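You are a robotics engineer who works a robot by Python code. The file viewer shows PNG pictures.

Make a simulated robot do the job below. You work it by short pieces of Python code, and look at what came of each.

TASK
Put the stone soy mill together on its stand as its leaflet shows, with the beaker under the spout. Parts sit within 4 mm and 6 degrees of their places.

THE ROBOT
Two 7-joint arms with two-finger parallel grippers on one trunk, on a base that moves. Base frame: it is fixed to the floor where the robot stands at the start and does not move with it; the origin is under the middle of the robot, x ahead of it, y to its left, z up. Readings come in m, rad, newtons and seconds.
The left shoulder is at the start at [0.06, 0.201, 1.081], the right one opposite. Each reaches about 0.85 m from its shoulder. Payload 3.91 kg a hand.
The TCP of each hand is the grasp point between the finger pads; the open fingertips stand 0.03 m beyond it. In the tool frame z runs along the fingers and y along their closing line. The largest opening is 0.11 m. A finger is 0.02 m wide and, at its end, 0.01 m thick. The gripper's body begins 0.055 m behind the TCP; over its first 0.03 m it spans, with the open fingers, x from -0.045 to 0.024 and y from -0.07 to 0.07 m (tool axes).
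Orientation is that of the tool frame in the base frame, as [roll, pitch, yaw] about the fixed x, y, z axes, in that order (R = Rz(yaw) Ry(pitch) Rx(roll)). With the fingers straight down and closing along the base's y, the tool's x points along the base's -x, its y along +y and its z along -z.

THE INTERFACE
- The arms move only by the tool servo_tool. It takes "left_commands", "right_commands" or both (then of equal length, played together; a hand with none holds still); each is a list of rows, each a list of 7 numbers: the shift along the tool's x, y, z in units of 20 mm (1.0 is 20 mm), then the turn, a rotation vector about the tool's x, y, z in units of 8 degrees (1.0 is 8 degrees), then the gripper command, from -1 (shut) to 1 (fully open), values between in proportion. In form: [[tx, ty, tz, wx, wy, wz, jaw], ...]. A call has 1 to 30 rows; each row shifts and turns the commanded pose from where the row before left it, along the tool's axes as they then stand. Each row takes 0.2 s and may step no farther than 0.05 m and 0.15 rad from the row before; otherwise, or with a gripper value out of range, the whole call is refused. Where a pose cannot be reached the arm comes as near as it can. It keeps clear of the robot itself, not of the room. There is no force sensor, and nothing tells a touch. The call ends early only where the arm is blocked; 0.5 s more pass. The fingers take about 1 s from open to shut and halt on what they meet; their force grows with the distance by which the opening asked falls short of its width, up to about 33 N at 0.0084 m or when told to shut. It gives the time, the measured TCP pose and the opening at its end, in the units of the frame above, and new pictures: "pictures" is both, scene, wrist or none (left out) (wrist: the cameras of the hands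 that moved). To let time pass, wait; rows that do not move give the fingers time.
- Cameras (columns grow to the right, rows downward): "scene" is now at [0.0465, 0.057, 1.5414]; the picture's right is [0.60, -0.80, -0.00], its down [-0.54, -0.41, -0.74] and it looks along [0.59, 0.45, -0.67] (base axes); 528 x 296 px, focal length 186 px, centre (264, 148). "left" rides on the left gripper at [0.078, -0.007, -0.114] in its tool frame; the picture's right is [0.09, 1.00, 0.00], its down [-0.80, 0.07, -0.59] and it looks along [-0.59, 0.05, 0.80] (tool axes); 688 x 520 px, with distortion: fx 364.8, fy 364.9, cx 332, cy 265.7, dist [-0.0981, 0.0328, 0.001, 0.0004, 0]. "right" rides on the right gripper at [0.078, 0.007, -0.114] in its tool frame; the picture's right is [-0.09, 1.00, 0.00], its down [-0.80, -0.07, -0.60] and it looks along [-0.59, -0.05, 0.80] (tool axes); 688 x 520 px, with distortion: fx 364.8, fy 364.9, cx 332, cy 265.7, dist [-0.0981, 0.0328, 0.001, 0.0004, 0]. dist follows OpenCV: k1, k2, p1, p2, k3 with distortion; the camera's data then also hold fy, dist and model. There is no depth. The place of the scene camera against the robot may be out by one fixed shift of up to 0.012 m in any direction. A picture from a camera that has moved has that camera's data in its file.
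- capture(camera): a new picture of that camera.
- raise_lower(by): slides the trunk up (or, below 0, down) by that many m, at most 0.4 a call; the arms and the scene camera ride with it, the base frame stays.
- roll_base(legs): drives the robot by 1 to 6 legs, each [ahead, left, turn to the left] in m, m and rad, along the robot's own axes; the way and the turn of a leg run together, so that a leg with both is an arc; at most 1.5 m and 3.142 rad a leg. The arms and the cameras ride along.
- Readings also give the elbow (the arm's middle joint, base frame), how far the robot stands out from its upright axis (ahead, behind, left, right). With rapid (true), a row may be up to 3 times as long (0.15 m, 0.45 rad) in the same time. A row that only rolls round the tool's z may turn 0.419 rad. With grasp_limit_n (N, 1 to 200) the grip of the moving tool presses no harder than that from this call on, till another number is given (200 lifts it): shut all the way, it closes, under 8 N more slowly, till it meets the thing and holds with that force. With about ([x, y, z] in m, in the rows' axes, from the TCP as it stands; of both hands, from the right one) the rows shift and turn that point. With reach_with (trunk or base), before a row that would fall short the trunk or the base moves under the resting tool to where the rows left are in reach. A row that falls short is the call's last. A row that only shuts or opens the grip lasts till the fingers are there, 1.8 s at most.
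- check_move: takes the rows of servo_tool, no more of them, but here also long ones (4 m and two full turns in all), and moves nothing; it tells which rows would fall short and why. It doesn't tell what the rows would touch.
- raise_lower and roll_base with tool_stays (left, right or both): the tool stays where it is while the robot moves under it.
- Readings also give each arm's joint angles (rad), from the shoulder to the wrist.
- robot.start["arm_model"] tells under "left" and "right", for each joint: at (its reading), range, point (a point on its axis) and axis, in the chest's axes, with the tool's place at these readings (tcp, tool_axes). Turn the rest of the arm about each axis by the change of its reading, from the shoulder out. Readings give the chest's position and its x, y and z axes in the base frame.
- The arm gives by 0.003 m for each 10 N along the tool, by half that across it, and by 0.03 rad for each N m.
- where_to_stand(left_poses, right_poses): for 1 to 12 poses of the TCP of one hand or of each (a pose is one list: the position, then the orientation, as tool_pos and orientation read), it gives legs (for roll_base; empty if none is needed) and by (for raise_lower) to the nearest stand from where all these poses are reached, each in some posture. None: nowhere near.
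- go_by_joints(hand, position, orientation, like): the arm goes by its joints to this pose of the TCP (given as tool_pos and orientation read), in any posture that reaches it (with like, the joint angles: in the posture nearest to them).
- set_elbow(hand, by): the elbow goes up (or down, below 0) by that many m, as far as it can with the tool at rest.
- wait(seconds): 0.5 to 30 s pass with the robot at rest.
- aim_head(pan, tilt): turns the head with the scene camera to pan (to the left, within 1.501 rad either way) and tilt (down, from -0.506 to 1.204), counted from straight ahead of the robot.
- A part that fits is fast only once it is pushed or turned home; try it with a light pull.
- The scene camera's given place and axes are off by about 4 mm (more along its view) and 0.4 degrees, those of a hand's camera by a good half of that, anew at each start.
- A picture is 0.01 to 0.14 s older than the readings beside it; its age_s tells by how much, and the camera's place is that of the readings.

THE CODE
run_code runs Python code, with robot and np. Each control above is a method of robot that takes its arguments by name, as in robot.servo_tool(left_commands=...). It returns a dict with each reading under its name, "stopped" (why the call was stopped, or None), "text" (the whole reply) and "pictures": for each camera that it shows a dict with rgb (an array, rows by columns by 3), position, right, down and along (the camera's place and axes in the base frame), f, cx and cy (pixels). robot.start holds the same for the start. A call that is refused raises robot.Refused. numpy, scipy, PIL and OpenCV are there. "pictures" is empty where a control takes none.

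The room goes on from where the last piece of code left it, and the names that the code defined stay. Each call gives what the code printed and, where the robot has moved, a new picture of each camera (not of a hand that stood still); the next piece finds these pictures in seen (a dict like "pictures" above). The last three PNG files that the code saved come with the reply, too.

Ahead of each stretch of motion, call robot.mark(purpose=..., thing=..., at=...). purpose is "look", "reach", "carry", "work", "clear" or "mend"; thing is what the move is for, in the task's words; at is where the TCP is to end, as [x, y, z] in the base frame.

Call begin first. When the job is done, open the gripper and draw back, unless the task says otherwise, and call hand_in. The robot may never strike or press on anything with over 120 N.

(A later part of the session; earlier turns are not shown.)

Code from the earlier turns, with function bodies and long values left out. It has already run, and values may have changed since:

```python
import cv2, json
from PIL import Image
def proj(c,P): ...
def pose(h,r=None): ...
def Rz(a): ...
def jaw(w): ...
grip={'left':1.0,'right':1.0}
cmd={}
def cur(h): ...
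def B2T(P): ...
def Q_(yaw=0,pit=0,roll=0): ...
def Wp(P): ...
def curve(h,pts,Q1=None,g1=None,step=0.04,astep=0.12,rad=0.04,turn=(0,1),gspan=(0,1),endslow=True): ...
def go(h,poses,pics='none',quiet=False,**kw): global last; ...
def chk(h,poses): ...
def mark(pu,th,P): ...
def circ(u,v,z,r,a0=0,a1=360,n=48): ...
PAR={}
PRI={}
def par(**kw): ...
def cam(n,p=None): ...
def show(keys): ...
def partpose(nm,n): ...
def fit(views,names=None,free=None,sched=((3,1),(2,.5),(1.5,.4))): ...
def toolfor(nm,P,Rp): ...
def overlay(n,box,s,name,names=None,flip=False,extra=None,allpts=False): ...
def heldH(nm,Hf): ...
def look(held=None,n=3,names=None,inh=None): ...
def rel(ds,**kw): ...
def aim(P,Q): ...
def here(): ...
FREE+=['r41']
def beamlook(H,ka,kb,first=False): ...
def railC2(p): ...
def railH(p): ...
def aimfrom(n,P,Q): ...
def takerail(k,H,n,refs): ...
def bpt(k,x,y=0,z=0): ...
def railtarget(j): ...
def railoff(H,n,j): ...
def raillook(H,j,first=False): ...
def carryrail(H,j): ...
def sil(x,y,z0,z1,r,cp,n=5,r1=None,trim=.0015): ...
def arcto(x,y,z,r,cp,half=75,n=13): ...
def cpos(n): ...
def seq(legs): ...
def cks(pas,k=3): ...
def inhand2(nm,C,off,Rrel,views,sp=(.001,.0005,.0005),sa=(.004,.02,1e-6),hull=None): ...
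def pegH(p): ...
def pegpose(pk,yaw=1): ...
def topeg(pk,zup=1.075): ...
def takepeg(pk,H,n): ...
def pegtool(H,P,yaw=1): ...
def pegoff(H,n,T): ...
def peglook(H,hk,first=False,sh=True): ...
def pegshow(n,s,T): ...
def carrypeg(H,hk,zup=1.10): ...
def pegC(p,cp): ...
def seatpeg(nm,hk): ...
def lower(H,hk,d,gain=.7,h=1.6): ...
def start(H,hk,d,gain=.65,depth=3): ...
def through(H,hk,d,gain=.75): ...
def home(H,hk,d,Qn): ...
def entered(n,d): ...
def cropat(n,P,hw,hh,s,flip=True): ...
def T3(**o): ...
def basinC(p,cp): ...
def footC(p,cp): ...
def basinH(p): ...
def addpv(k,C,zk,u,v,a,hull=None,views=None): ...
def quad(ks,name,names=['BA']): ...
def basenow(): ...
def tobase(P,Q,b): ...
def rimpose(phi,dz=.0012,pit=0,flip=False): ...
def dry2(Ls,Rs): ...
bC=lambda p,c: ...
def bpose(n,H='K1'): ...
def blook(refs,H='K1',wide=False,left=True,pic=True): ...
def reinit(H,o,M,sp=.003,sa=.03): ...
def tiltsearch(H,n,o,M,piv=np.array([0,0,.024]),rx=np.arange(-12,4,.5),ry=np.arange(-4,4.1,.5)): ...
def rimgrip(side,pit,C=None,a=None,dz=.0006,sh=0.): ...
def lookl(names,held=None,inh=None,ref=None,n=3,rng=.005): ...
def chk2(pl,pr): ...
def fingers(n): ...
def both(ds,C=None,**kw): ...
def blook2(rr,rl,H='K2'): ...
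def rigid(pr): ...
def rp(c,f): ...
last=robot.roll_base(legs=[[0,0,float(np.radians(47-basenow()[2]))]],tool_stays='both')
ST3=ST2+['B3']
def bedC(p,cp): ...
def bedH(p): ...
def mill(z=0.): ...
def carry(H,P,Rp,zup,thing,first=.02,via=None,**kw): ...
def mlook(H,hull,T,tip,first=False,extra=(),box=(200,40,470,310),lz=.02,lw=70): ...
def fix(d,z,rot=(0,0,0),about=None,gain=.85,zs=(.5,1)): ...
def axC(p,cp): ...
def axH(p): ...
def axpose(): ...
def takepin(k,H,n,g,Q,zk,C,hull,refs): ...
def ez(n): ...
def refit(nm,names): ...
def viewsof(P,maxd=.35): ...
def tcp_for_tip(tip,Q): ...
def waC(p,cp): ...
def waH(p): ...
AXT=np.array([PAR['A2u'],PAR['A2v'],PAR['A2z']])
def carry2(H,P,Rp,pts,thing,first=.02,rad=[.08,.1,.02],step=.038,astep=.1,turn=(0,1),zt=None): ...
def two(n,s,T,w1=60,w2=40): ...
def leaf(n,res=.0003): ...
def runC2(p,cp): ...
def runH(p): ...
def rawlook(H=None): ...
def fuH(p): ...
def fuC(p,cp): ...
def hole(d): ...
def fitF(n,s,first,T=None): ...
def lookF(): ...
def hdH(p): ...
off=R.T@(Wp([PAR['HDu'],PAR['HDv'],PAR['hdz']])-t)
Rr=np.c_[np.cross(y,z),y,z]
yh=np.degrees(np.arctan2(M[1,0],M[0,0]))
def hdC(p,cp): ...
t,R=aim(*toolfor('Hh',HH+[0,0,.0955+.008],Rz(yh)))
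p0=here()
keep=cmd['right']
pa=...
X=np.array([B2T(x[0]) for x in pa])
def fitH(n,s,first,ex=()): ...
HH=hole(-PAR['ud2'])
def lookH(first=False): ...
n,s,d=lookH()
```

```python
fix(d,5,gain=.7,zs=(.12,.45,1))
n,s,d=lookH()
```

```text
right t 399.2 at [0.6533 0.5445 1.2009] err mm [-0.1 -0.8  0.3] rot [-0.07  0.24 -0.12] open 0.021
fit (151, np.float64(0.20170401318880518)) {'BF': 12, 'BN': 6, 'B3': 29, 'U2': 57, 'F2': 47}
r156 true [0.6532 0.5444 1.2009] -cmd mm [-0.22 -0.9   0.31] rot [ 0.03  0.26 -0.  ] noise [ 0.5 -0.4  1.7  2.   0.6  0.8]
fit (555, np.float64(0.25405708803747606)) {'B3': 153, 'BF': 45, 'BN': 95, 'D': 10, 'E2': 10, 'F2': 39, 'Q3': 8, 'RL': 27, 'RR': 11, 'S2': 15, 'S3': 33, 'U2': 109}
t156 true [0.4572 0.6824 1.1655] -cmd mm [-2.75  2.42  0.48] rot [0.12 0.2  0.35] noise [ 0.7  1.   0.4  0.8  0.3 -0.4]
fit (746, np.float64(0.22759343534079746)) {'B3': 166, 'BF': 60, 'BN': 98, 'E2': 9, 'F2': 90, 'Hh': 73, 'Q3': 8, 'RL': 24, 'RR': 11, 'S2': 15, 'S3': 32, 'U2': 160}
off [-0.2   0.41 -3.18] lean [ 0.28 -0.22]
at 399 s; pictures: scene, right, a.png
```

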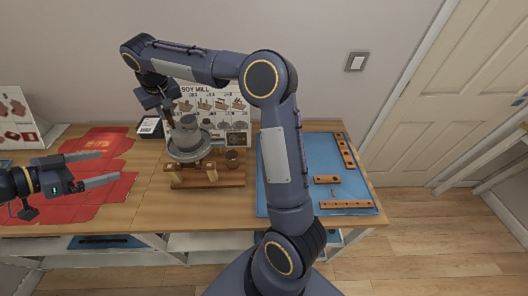

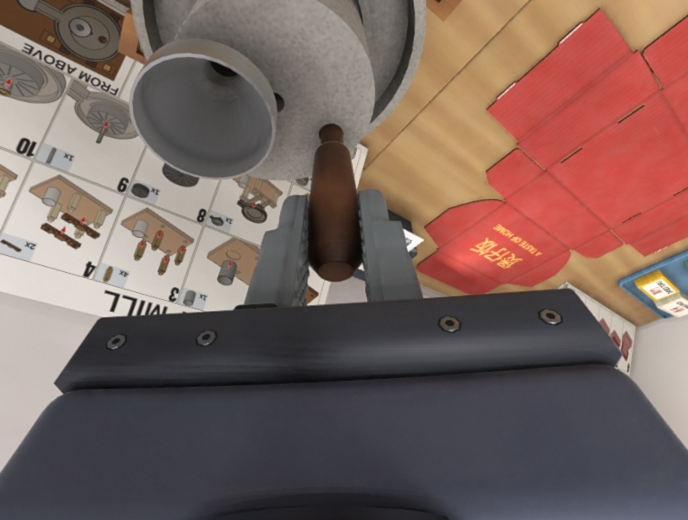

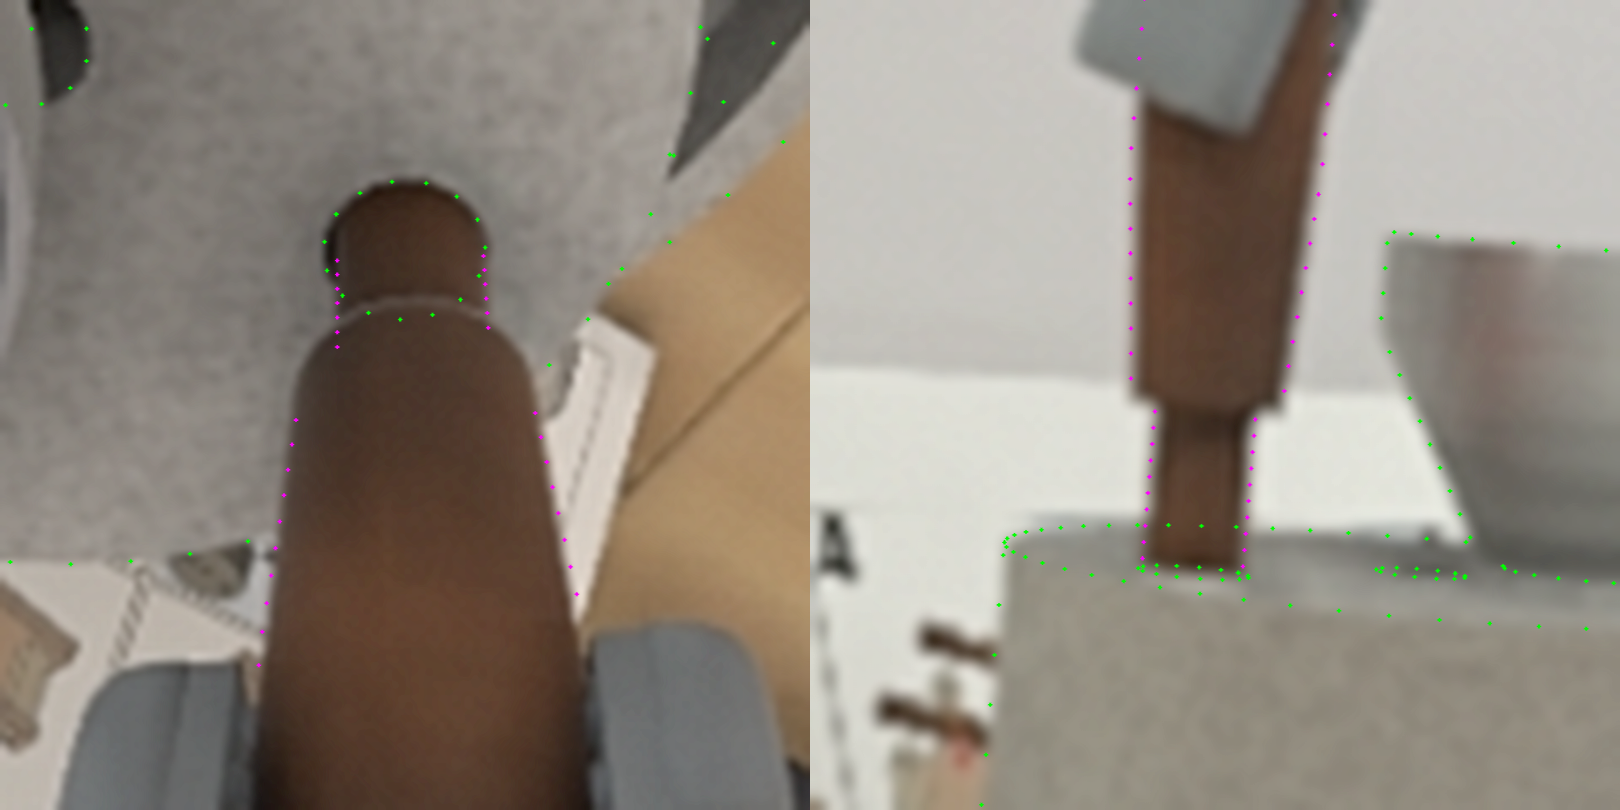

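```python
fix(d,17.5,gain=.6,zs=(.3,.65,1))
mark('work','handle',here()+[0,0,-.002])
rel([[0,0,-2.5],[0,0,-5],[0,0,-7]])
n,s,d=lookH()
```

```text
right t 400.0 at [0.6528 0.5441 1.1813] err mm [-0.7 -1.  -1.8] rot [-0.07  0.24 -0.12] open 0.021
right t 401.0 at [0.6518 0.5442 1.1797] err mm [-1.7 -0.9  3.6] rot [ 0.3  -0.12  0.01] open 0.021
fit (88, np.float64(0.30981332448616994)) {'BF': 10, 'BN': 11, 'B3': 35, 'U2': 17, 'F2': 15}
r157 true [0.6517 0.5455 1.1817] -cmd mm [-1.79  0.43  5.6 ] rot [ 0.2  -0.33 -0.03] noise [-0.3 -0.6  0.6 -1.2 -0.6  0.2]
fit (545, np.float64(0.311538045195904)) {'B3': 158, 'BF': 45, 'BN': 96, 'D': 10, 'E2': 22, 'F2': 36, 'Q3': 8, 'RL': 27, 'RR': 11, 'S2': 16, 'S3': 34, 'U2': 82}
t157 true [0.4569 0.682  1.1654] -cmd mm [-3.11  1.99  0.4 ] rot [0.16 0.17 0.35] noise [ 0.9  0.6  0.2  1.7  0.  -0.5]
fit (609, np.float64(0.2588786280544827)) {'B3': 177, 'BF': 57, 'BN': 103, 'D': 6, 'E2': 19, 'F2': 34, 'Hh': 41, 'Q3': 7, 'RL': 22, 'RR': 11, 'S2': 16, 'S3': 32, 'U2': 84}
off [ -0.68   1.71 -22.27] lean [-0.26 -0.39]
at 401 s; pictures: scene, right, a.png
```

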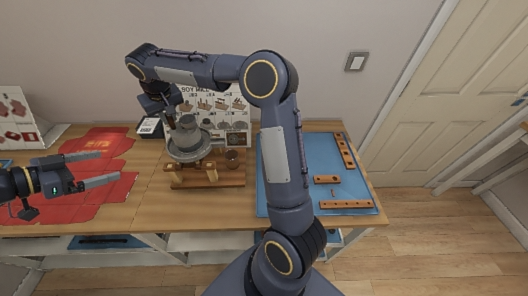

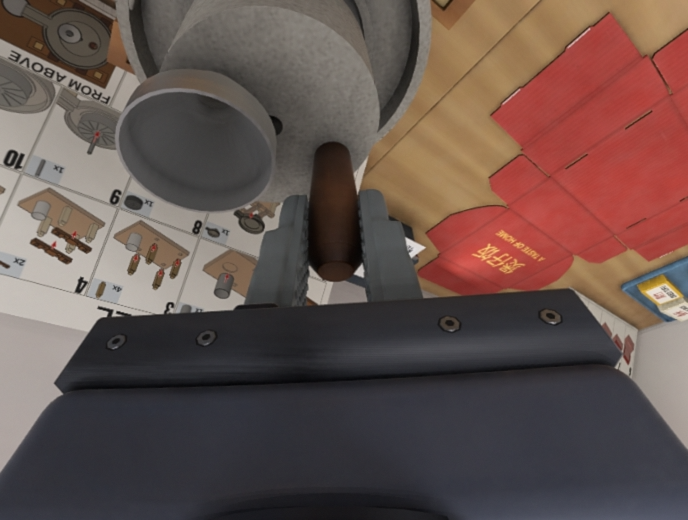

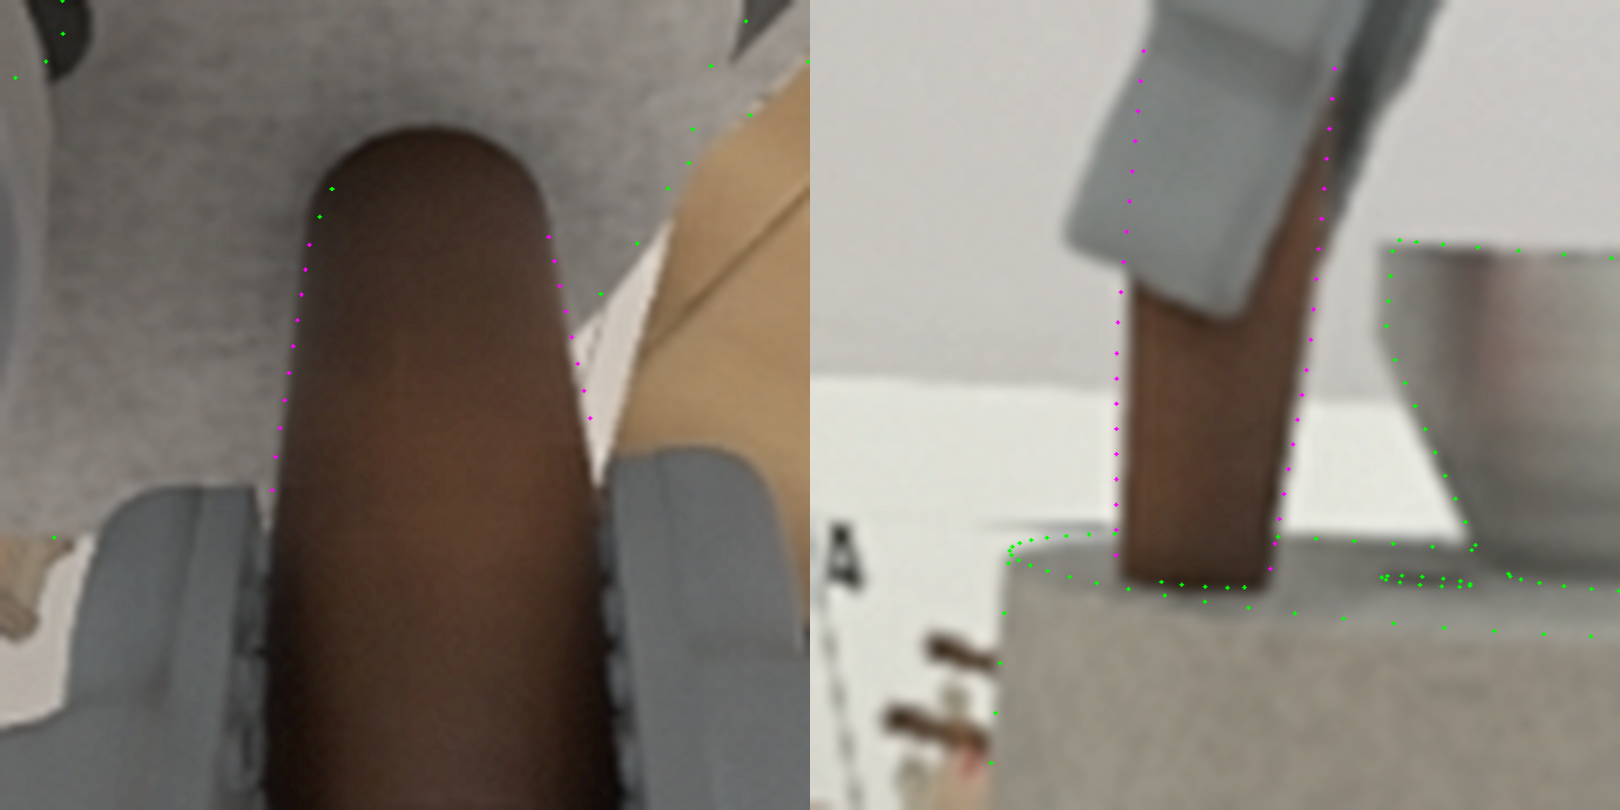

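```python
mark('work','handle',here()+[0,0,.008])
rel([[0,0,4],[0,0,7],[0,0,9]])
n,s,d=lookH()
```

```text
right t 401.9 at [0.6525 0.5431 1.1837] err mm [-1.  -2.  -1.4] rot [-0.03  0.2  -0.  ] open 0.021
fit (161, np.float64(0.19802492309466094)) {'BF': 11, 'BN': 12, 'B3': 34, 'U2': 58, 'F2': 46}
r158 true [0.6525 0.5441 1.1843] -cmd mm [-1.03 -1.04 -0.79] rot [-0.12  0.31  0.02] noise [ 0.2 -0.4  0.4  0.1  3.3  1.5]
fit (549, np.float64(0.2643765227279607)) {'B3': 152, 'BF': 43, 'BN': 95, 'D': 10, 'E2': 12, 'F2': 39, 'Q3': 8, 'RL': 27, 'RR': 11, 'S2': 15, 'S3': 33, 'U2': 104}
t158 true [0.4576 0.6825 1.1656] -cmd mm [-2.4   2.49  0.56] rot [0.08 0.26 0.36] noise [ 0.9  1.1  0.3  0.3  1.1 -0.2]
fit (717, np.float64(0.23786054794071987)) {'B3': 172, 'BF': 58, 'BN': 105, 'D': 6, 'E2': 10, 'F2': 84, 'Hh': 44, 'Q3': 8, 'RL': 25, 'RR': 11, 'S2': 15, 'S3': 33, 'U2': 146}
off [ -0.97  -0.19 -19.77] lean [ 0.31 -0.09]
at 402 s; pictures: scene, a.png
```

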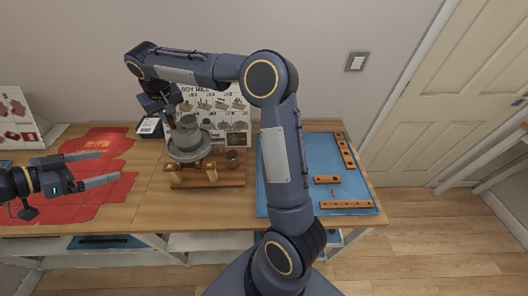

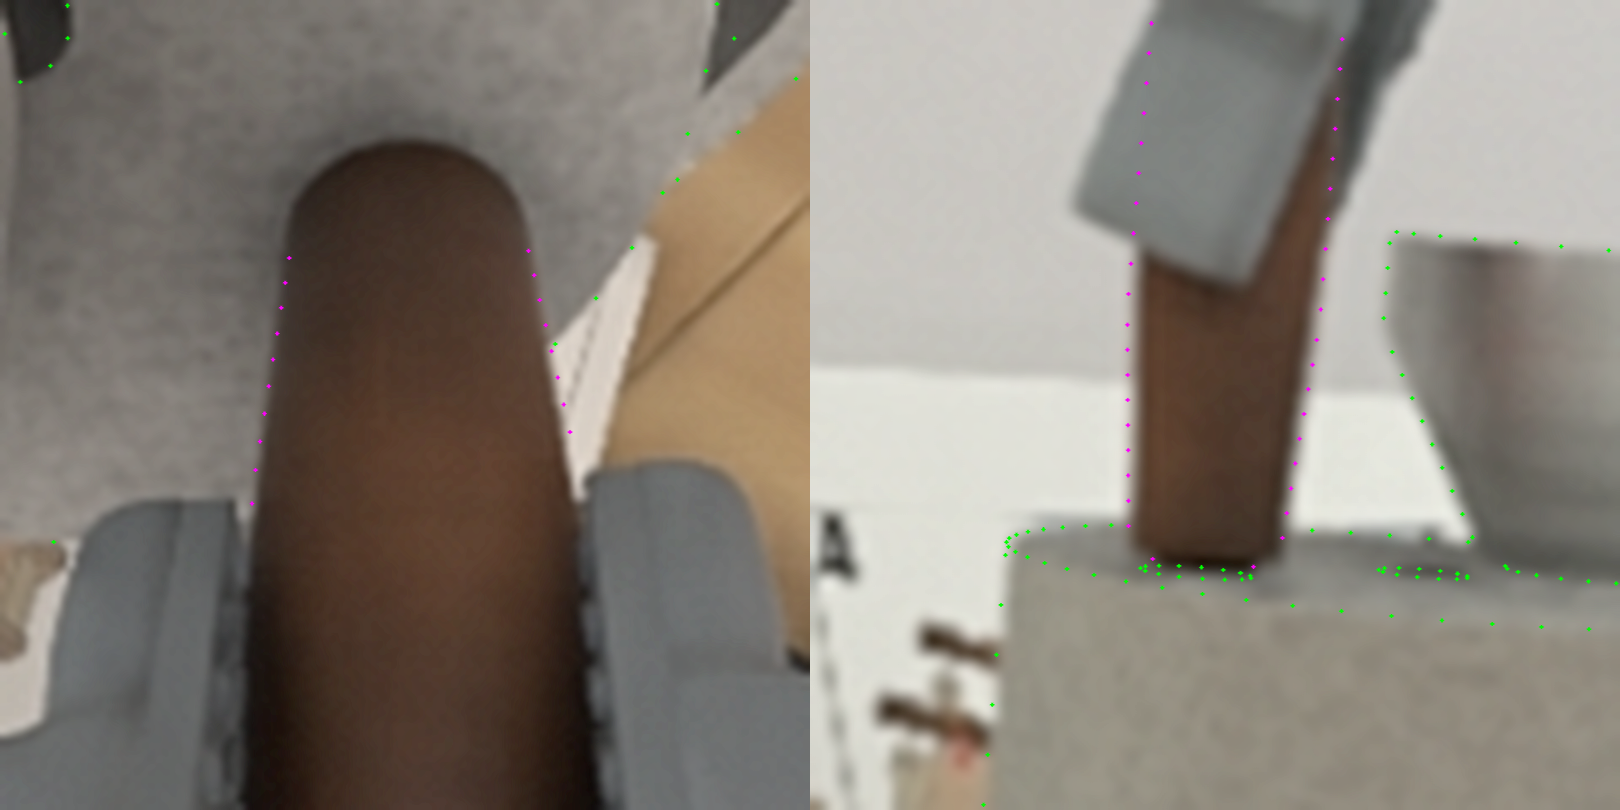

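```python
mark('work','handle',here()+[0,0,-.003])
rel([[.4,.2,-3],[.4,.2,-6],[.4,.2,-8],[.4,.2,-8],[.4,.2,-4]])
n,s,d=lookH()
```

```text
right t 403.1 at [0.6526 0.5459 1.1809] err mm [-1.3  0.6 -0.2] rot [0.02 0.39 0.11] open 0.021
fit (122, np.float64(0.45894929676408813)) {'BF': 11, 'BN': 13, 'B3': 22, 'U2': 50, 'F2': 26}
r159 true [0.6525 0.5441 1.1814] -cmd mm [-1.38 -1.18  0.29] rot [0.26 0.23 0.02] noise [-0.4 -1.3 -1.1  5.9 -1.7 -1.1]
fit (535, np.float64(0.3202635780217852)) {'B3': 156, 'BF': 47, 'BN': 98, 'D': 10, 'E2': 19, 'F2': 21, 'Q3': 8, 'RL': 29, 'RR': 11, 'S2': 15, 'S3': 33, 'U2': 88}
t159 true [0.4574 0.6821 1.165 ] -cmd mm [-2.55  2.15  0.02] rot [0.14 0.2  0.36] noise [ 0.8  0.6  0.2  1.6 -0.1 -0.1]
fit (616, np.float64(0.30855656999265)) {'B3': 155, 'BF': 54, 'BN': 105, 'D': 6, 'E2': 17, 'F2': 36, 'Hh': 41, 'Q3': 7, 'RL': 22, 'RR': 11, 'S2': 15, 'S3': 33, 'U2': 114}
off [ -0.73   0.55 -22.73] lean [ 0.28 -0.35]
at 403 s; pictures: scene, a.png
```

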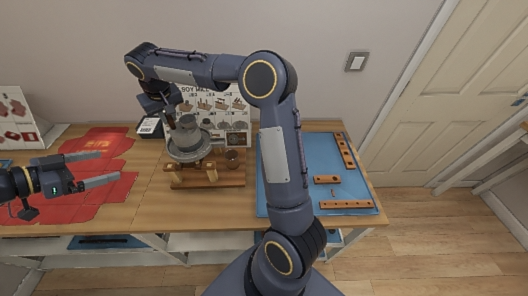

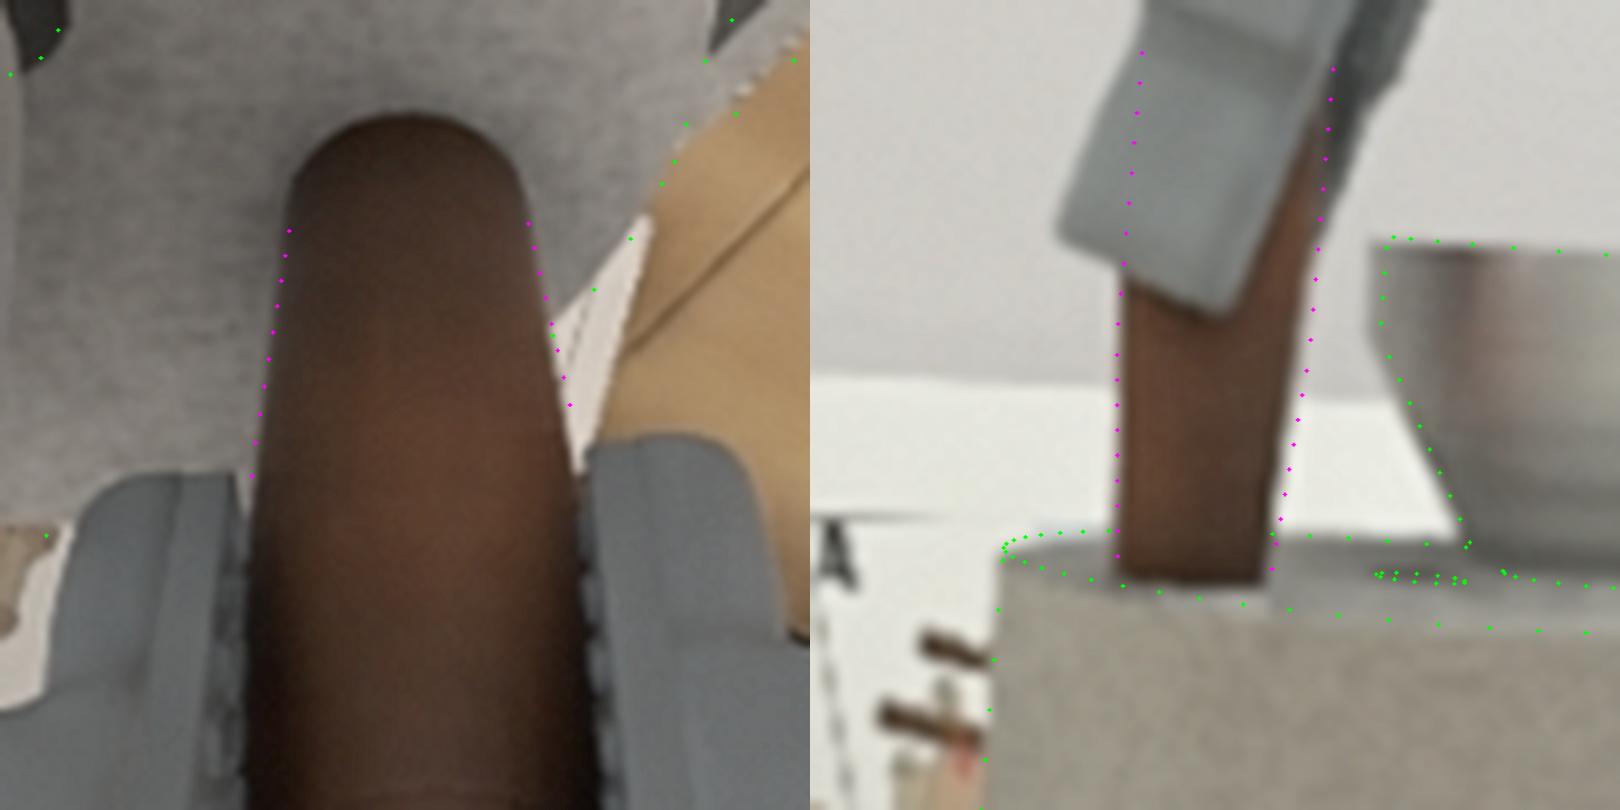

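```python
E=np.array([.525,.40,1.235]);mark('clear','handle',E);p,R=cur('right');p0=here();keep=cmd['right']
pa=[(p,R,jaw(.036))]*2+[(p+[0,0,.008],R,jaw(.036)),(p+[0,0,.026],R,jaw(.038)),(p+[0,0,.046],R,jaw(.04))]
cmd['right']=pa[-1][:2];g0=grip['right'];grip['right']=jaw(.04)
pa+=curve('right',[p0+[-.012,-.012,.07],E],Q_(40,32),1.0,rad=.03,step=.035,gspan=(.25,1),turn=(.1,1));cmd['right']=keep;grip['right']=g0
print(np.array([B2T(x[0]) for x in pa]).round(3))
if chk('right',pa):
    go('right',pa)
    par(H2z=(PAR['U2z']+PAR['hdB'],.002));addpv('H2',hdC,'H2z',HH[0],HH[1],0,hdH,[last['clock']-2,1e9]);PRI['H2a']=(0,1e-6);ST3.append('H2')
    n=look(names=ST3);s=lookl(ST3,rng=.002)
    ks=['F2u','F2v','F2z','U2u','U2v','U2z','H2u','H2v','H2z']
    fit([n,s],ST3,lambda k:k in ks or k.startswith((n+'_',s+'_')),((2,.6),(1.5,.4),(1.2,.3)));show(ks)
    two(n,s,AXT+[0,0,.02],130,100)
    Image.fromarray(cv2.resize(cam(s)['rgb'][::-1,::-1],None,fx=2,fy=2,interpolation=cv2.INTER_LANCZOS4)).save('b.png')
```

```text
[[0.654 0.545 1.181]
 [0.654 0.545 1.181]
 [0.654 0.545 1.189]
 [0.654 0.545 1.207]
 [0.654 0.545 1.227]
 [0.646 0.537 1.239]
 [0.625 0.514 1.249]
 [0.602 0.488 1.246]
 [0.58  0.463 1.243]
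 [0.558 0.438 1.24 ]
 [0.536 0.413 1.237]
 [0.525 0.4   1.235]]
right t 406.4 at [0.5239 0.4004 1.2345] err mm [-1.1  0.4 -0.5] rot [-0.03  0.23  0.12] open 0.1097
fit (631, np.float64(0.22273650241355197)) {'D': 26, 'H2': 43, 'S4': 27, 'S1': 36, 'BF': 15, 'BN': 100, 'RL': 15, 'RR': 19, 'Q4': 6, 'BE': 35, 'B3': 186, 'E2': 11, 'U2': 84, 'F2': 28}
r160 true [0.5246 0.3989 1.236 ] -cmd mm [-0.43 -1.06  1.04] rot [-0.11  0.25 -0.03] noise [ 0.3 -0.3  0.1  0.3  0.4  0.1]
fit (591, np.float64(0.2465833713360767)) {'B3': 157, 'BF': 50, 'BN': 96, 'D': 10, 'E2': 11, 'F2': 39, 'H2': 38, 'Q3': 8, 'RL': 29, 'RR': 11, 'S2': 16, 'S3': 33, 'U2': 93}
t160 true [0.4574 0.6827 1.1654] -cmd mm [-2.58  2.73  0.37] rot [0.1  0.24 0.31] noise [ 0.7  1.2  0.4  0.9  0.6 -1. ]
fit (1188, np.float64(0.20779923932707767)) {'B3': 325, 'BE': 31, 'BF': 67, 'BN': 195, 'D': 31, 'E2': 19, 'F2': 65, 'H2': 81, 'Q3': 8, 'Q4': 6, 'RL': 40, 'RR': 31, 'S1': 37, 'S2': 16, 'S3': 33, 'S4': 25, 'U2': 178}
F2u=658.59±0.25  F2v=487.14±0.20  F2z=1161.02±0.18  U2u=657.56±0.15  U2v=514.03±0.13  U2z=1120.85±0.11  H2u=655.85±0.18  H2v=547.76±0.15  H2z=1190.97±0.29
at 406 s; pictures: scene, right, a.png, b.png
```

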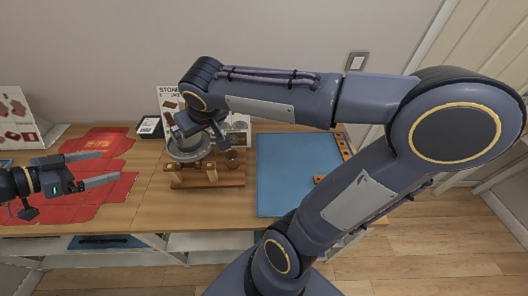

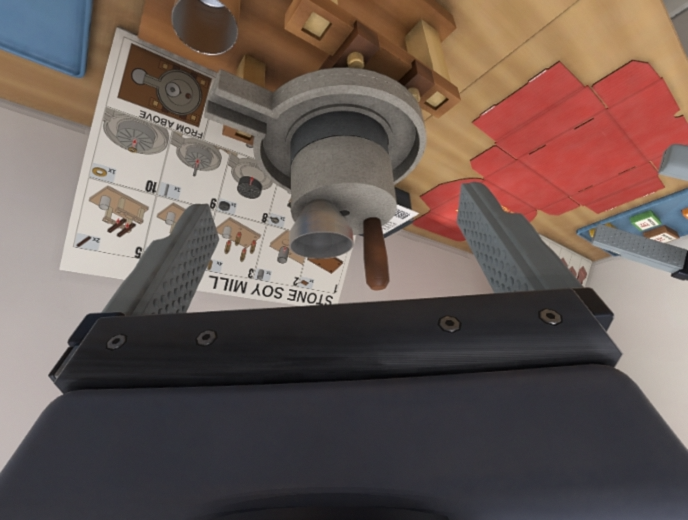

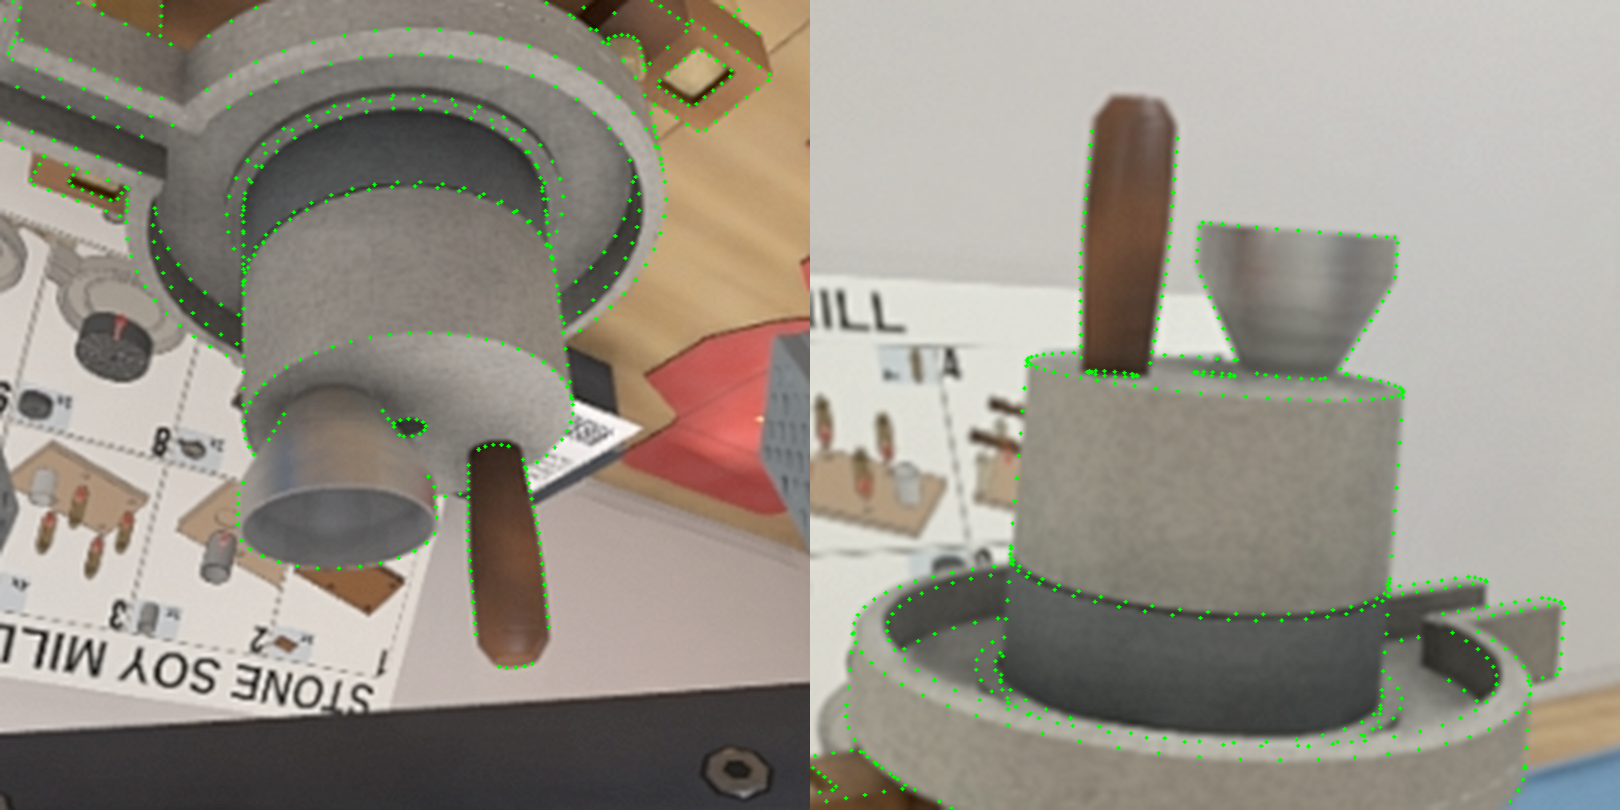

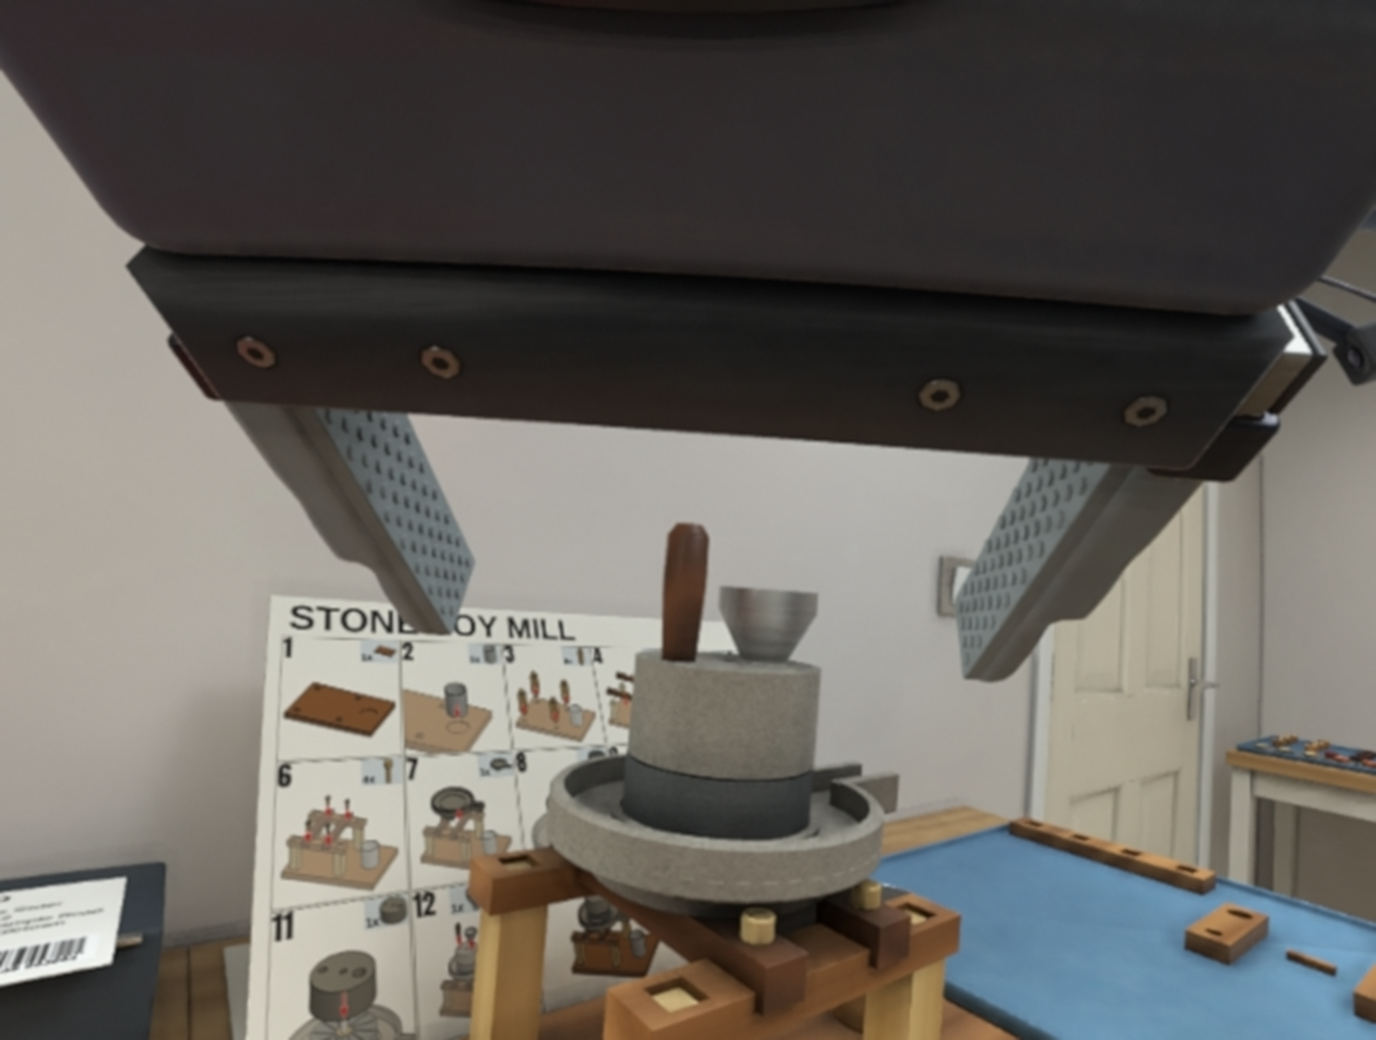

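```python
ks=[k+a for k in ['BE','B3','BN','BF','RL','RR','S1','S3'] for a in 'uv' if k+a in PAR]+['B3z','B3a','BNz']
ks=[k for k in ks if k in PAR];old={k:PAR[k] for k in ks};oldP={k:PRI[k] for k in ks}
for k in ks: PRI[k]=(PAR[k],.003 if k[-1]!='a' else .05)
fit([n,s],ST3,lambda k:k in ks,((2.5,1),(1.5,.4)))
print({k:round(float((PAR[k]-old[k])*(1000 if k[-1]!='a' else 57.3)),2) for k in ks})
print('beaker',PAR['BEu'],PAR['BEv'],PAR['bez'],'basin',PAR['B3u'],PAR['B3v'],np.degrees(PAR['B3a']))
print('funnel dir',np.degrees(np.arctan2(PAR['F2v']-PAR['H2v'],PAR['F2u']-PAR['H2u'])))
overlay(n,(140,0,480,300),4,'a.png',flip=True)
for h in('left','right'): t,R=pose(h);print(h,B2T(t),last[h+'_opening'])
c=robot.capture(camera='scene')['pictures']['scene'];Image.fromarray(cv2.resize(c['rgb'][60:240,120:400],None,fx=5,fy=5,interpolation=cv2.INTER_LANCZOS4)).save('b.png')
```

```text
fit (1241, np.float64(0.20438338967041284)) {'B3': 335, 'BE': 44, 'BF': 64, 'BN': 203, 'D': 36, 'E2': 23, 'F2': 66, 'H2': 81, 'Q3': 8, 'Q4': 6, 'RL': 49, 'RR': 30, 'S1': 36, 'S2': 16, 'S3': 34, 'S4': 27, 'U2': 183}
{'BEu': -1.75, 'BEv': -0.69, 'B3u': 0.2, 'B3v': -0.2, 'BNu': 0.02, 'BNv': 0.01, 'BFu': -0.04, 'BFv': -0.18, 'RLu': -0.33, 'RLv': -0.94, 'RRu': -0.08, 'RRv': 0.04, 'S1u': -0.0, 'S1v': 0.1, 'S3u': 0.28, 'S3v': 0.1, 'B3z': -0.23, 'B3a': 0.03}
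beaker 0.6586796596385667 0.36420985692166624 0.9630979379536803 basin 0.6580335021527493 0.5142886179715914 -88.69955013556522
funnel dir -87.40362232857595
left [0.4588 0.6823 1.1657] 0.1101
right [0.5239 0.4004 1.2345] 0.1097
at 406 s; pictures: a.png, b.png
```

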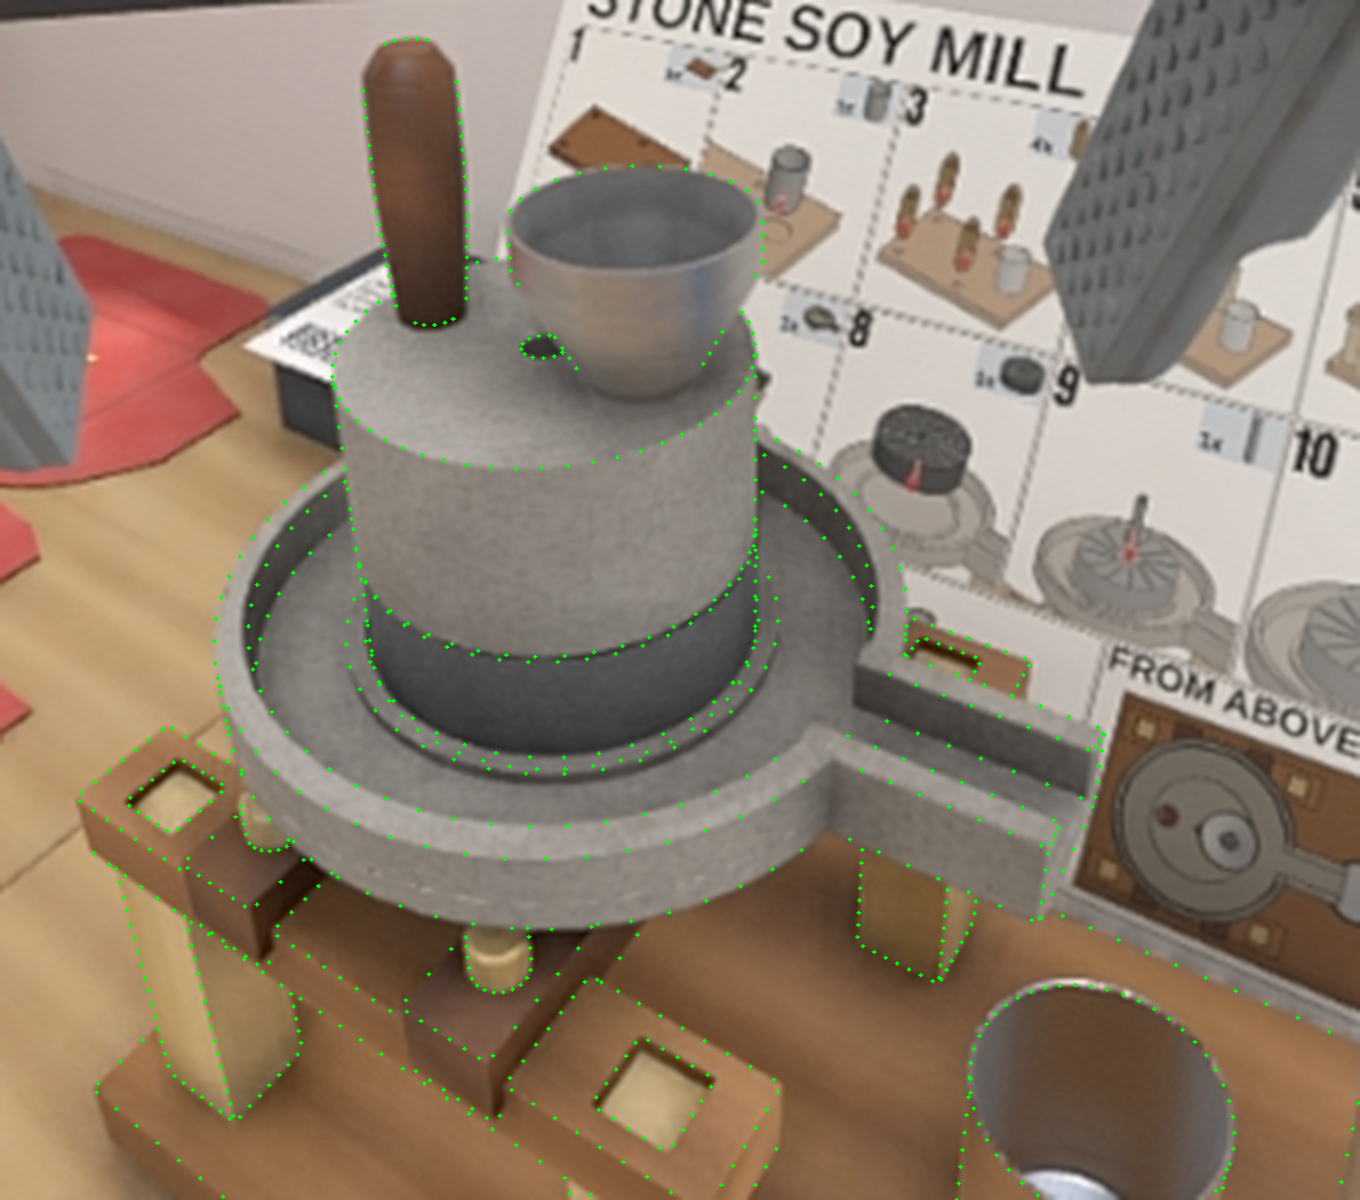

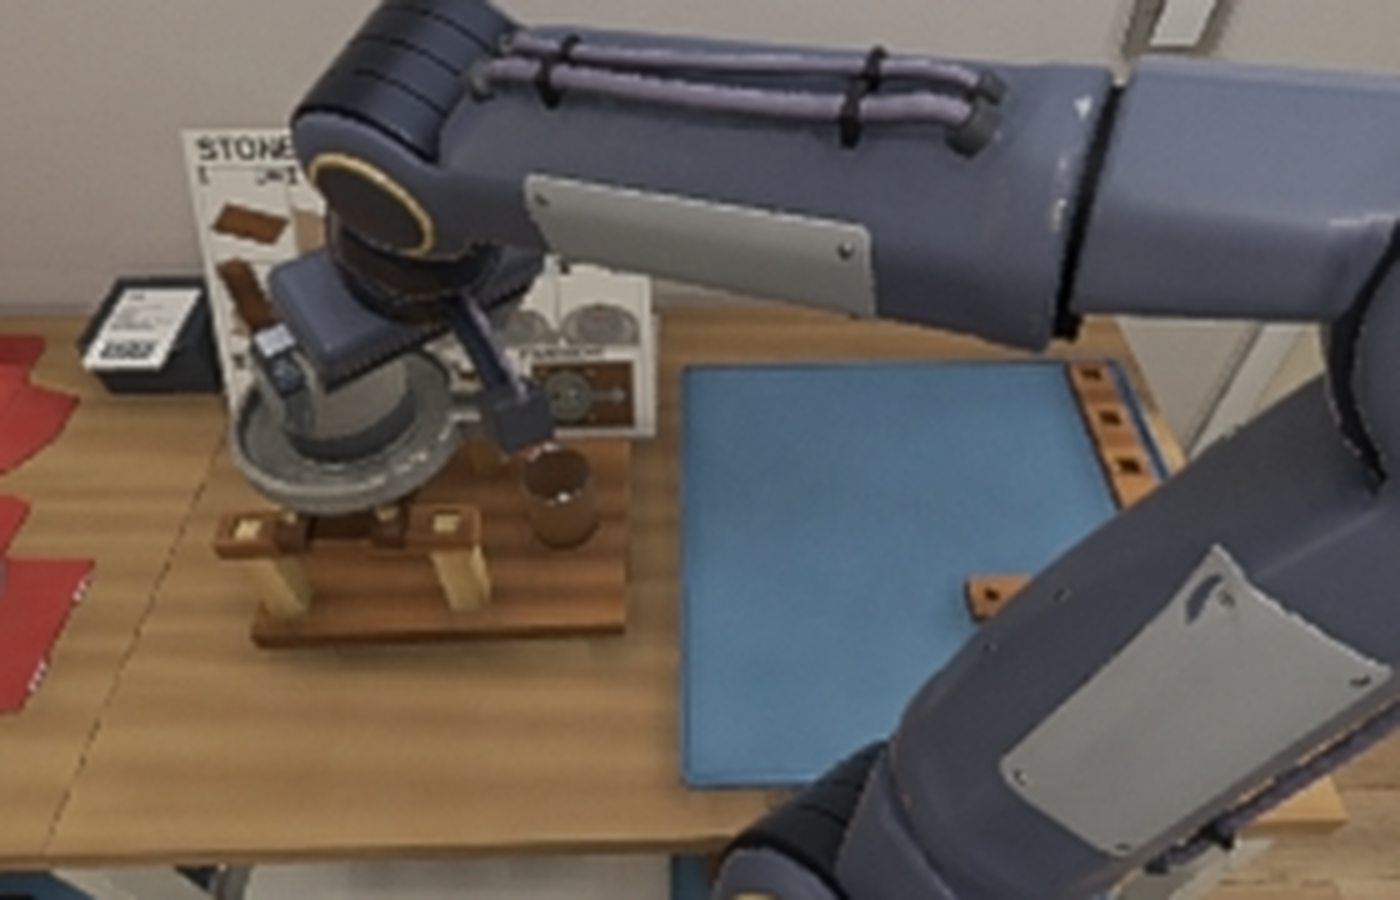

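```python
print([(k,round(float(v),4)) for k,v in PAR.items() if k[0] in 'Dd' or k.startswith(('rc','re','be'))][:30])
for vs in (['r132','r133','r136'],['r140','r141','r144'],['r147','r148','r149','r150','r151'],['r160'],['r160','r151','r144']):
    PAR['BEu']=old['BEu']-.0008;PAR['BEv']=old['BEv']-.0003;PRI['BEu']=(PAR['BEu'],.003);PRI['BEv']=(PAR['BEv'],.003)
    fit(vs,['BE'],lambda k:k in('BEu','BEv'),((3,1),(2,.6),(1.5,.4)));show(['BEu','BEv'])
ims=[]
for k in['r151','r144','r160']:
    uv=proj(cam(k),Wp(np.array([[PAR['BEu'],PAR['BEv'],.95]])))[0].round().astype(int);y0=max(uv[1]-55,0)
    ims.append(overlay(k,(uv[0]-55,y0,uv[0]+55,y0+110),6,None,names=['BE','D'],flip=True))
Image.fromarray(np.hstack(ims)).save('a.png')
```

```text
[('dS', 0.0187), ('rec_d', 0.1502), ('rec_r', 0.0294), ('dO', 0.05), ('dW', 0.2101), ('dL', 0.3099), ('dz', 0.889), ('Du', 0.6578), ('Dv', 0.5145), ('Da', 0.02), ('bez', 0.9631), ('beR', 0.0296)]
fit (90, np.float64(0.3694265376915572)) {'BE': 90}
BEu=660.81±0.09  BEv=365.64±0.12
fit (81, np.float64(0.31320557613085176)) {'BE': 81}
BEu=660.70±0.09  BEv=365.47±0.15
fit (102, np.float64(0.417408281610021)) {'BE': 102}
BEu=659.40±0.13  BEv=365.72±0.10
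fit (42, np.float64(0.26038375553077564)) {'BE': 42}
BEu=658.48±0.20  BEv=364.08±0.15
fit (77, np.float64(0.5060943319142074)) {'BE': 77}
BEu=660.24±0.14  BEv=365.49±0.12
at 406 s; pictures: a.png
```

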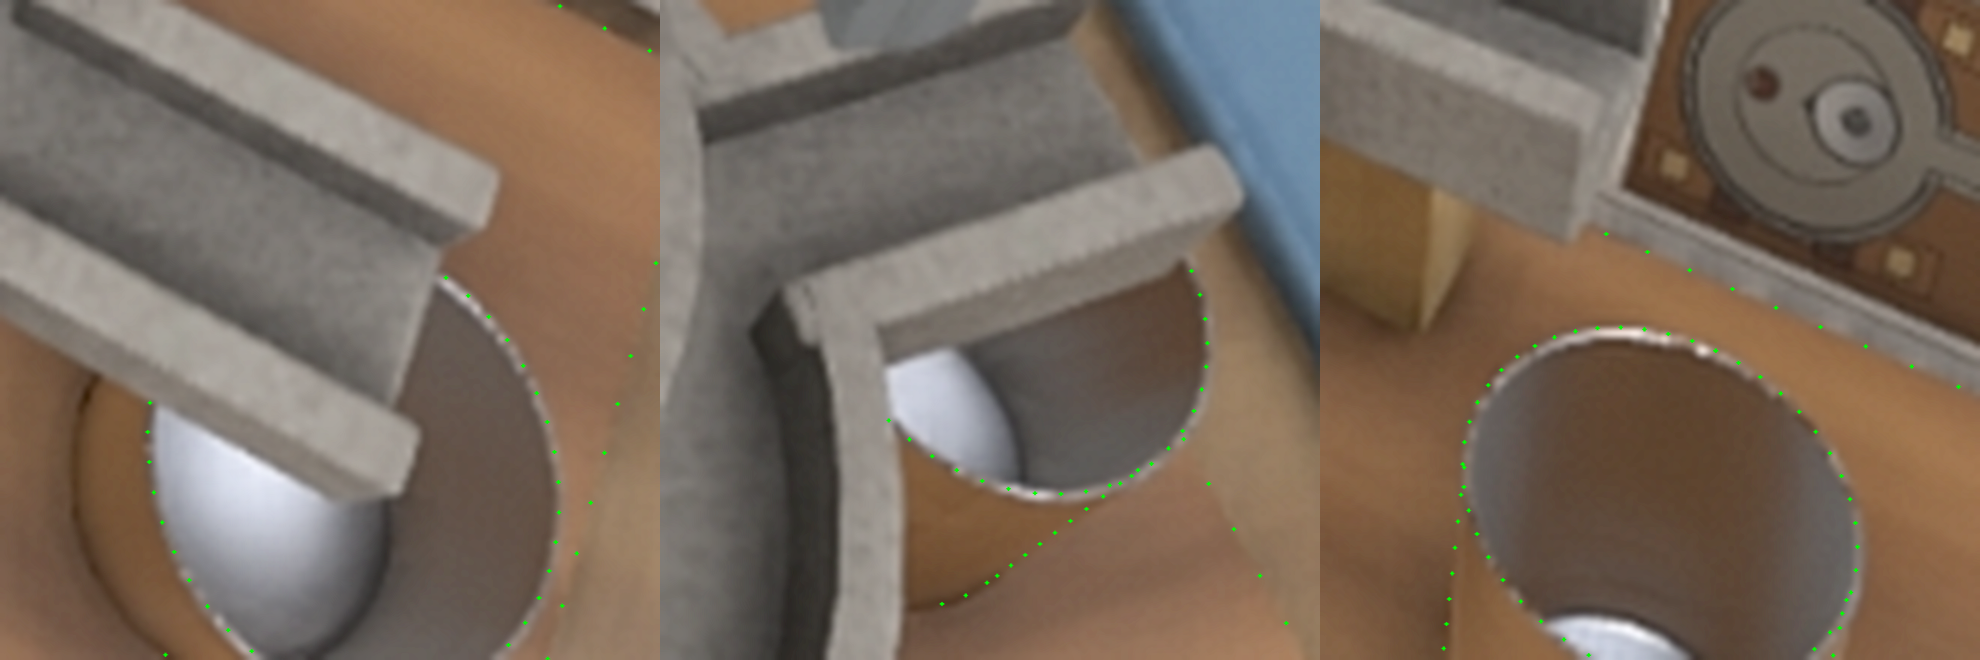

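Request:
hand_in()

```text
Handed in.
```

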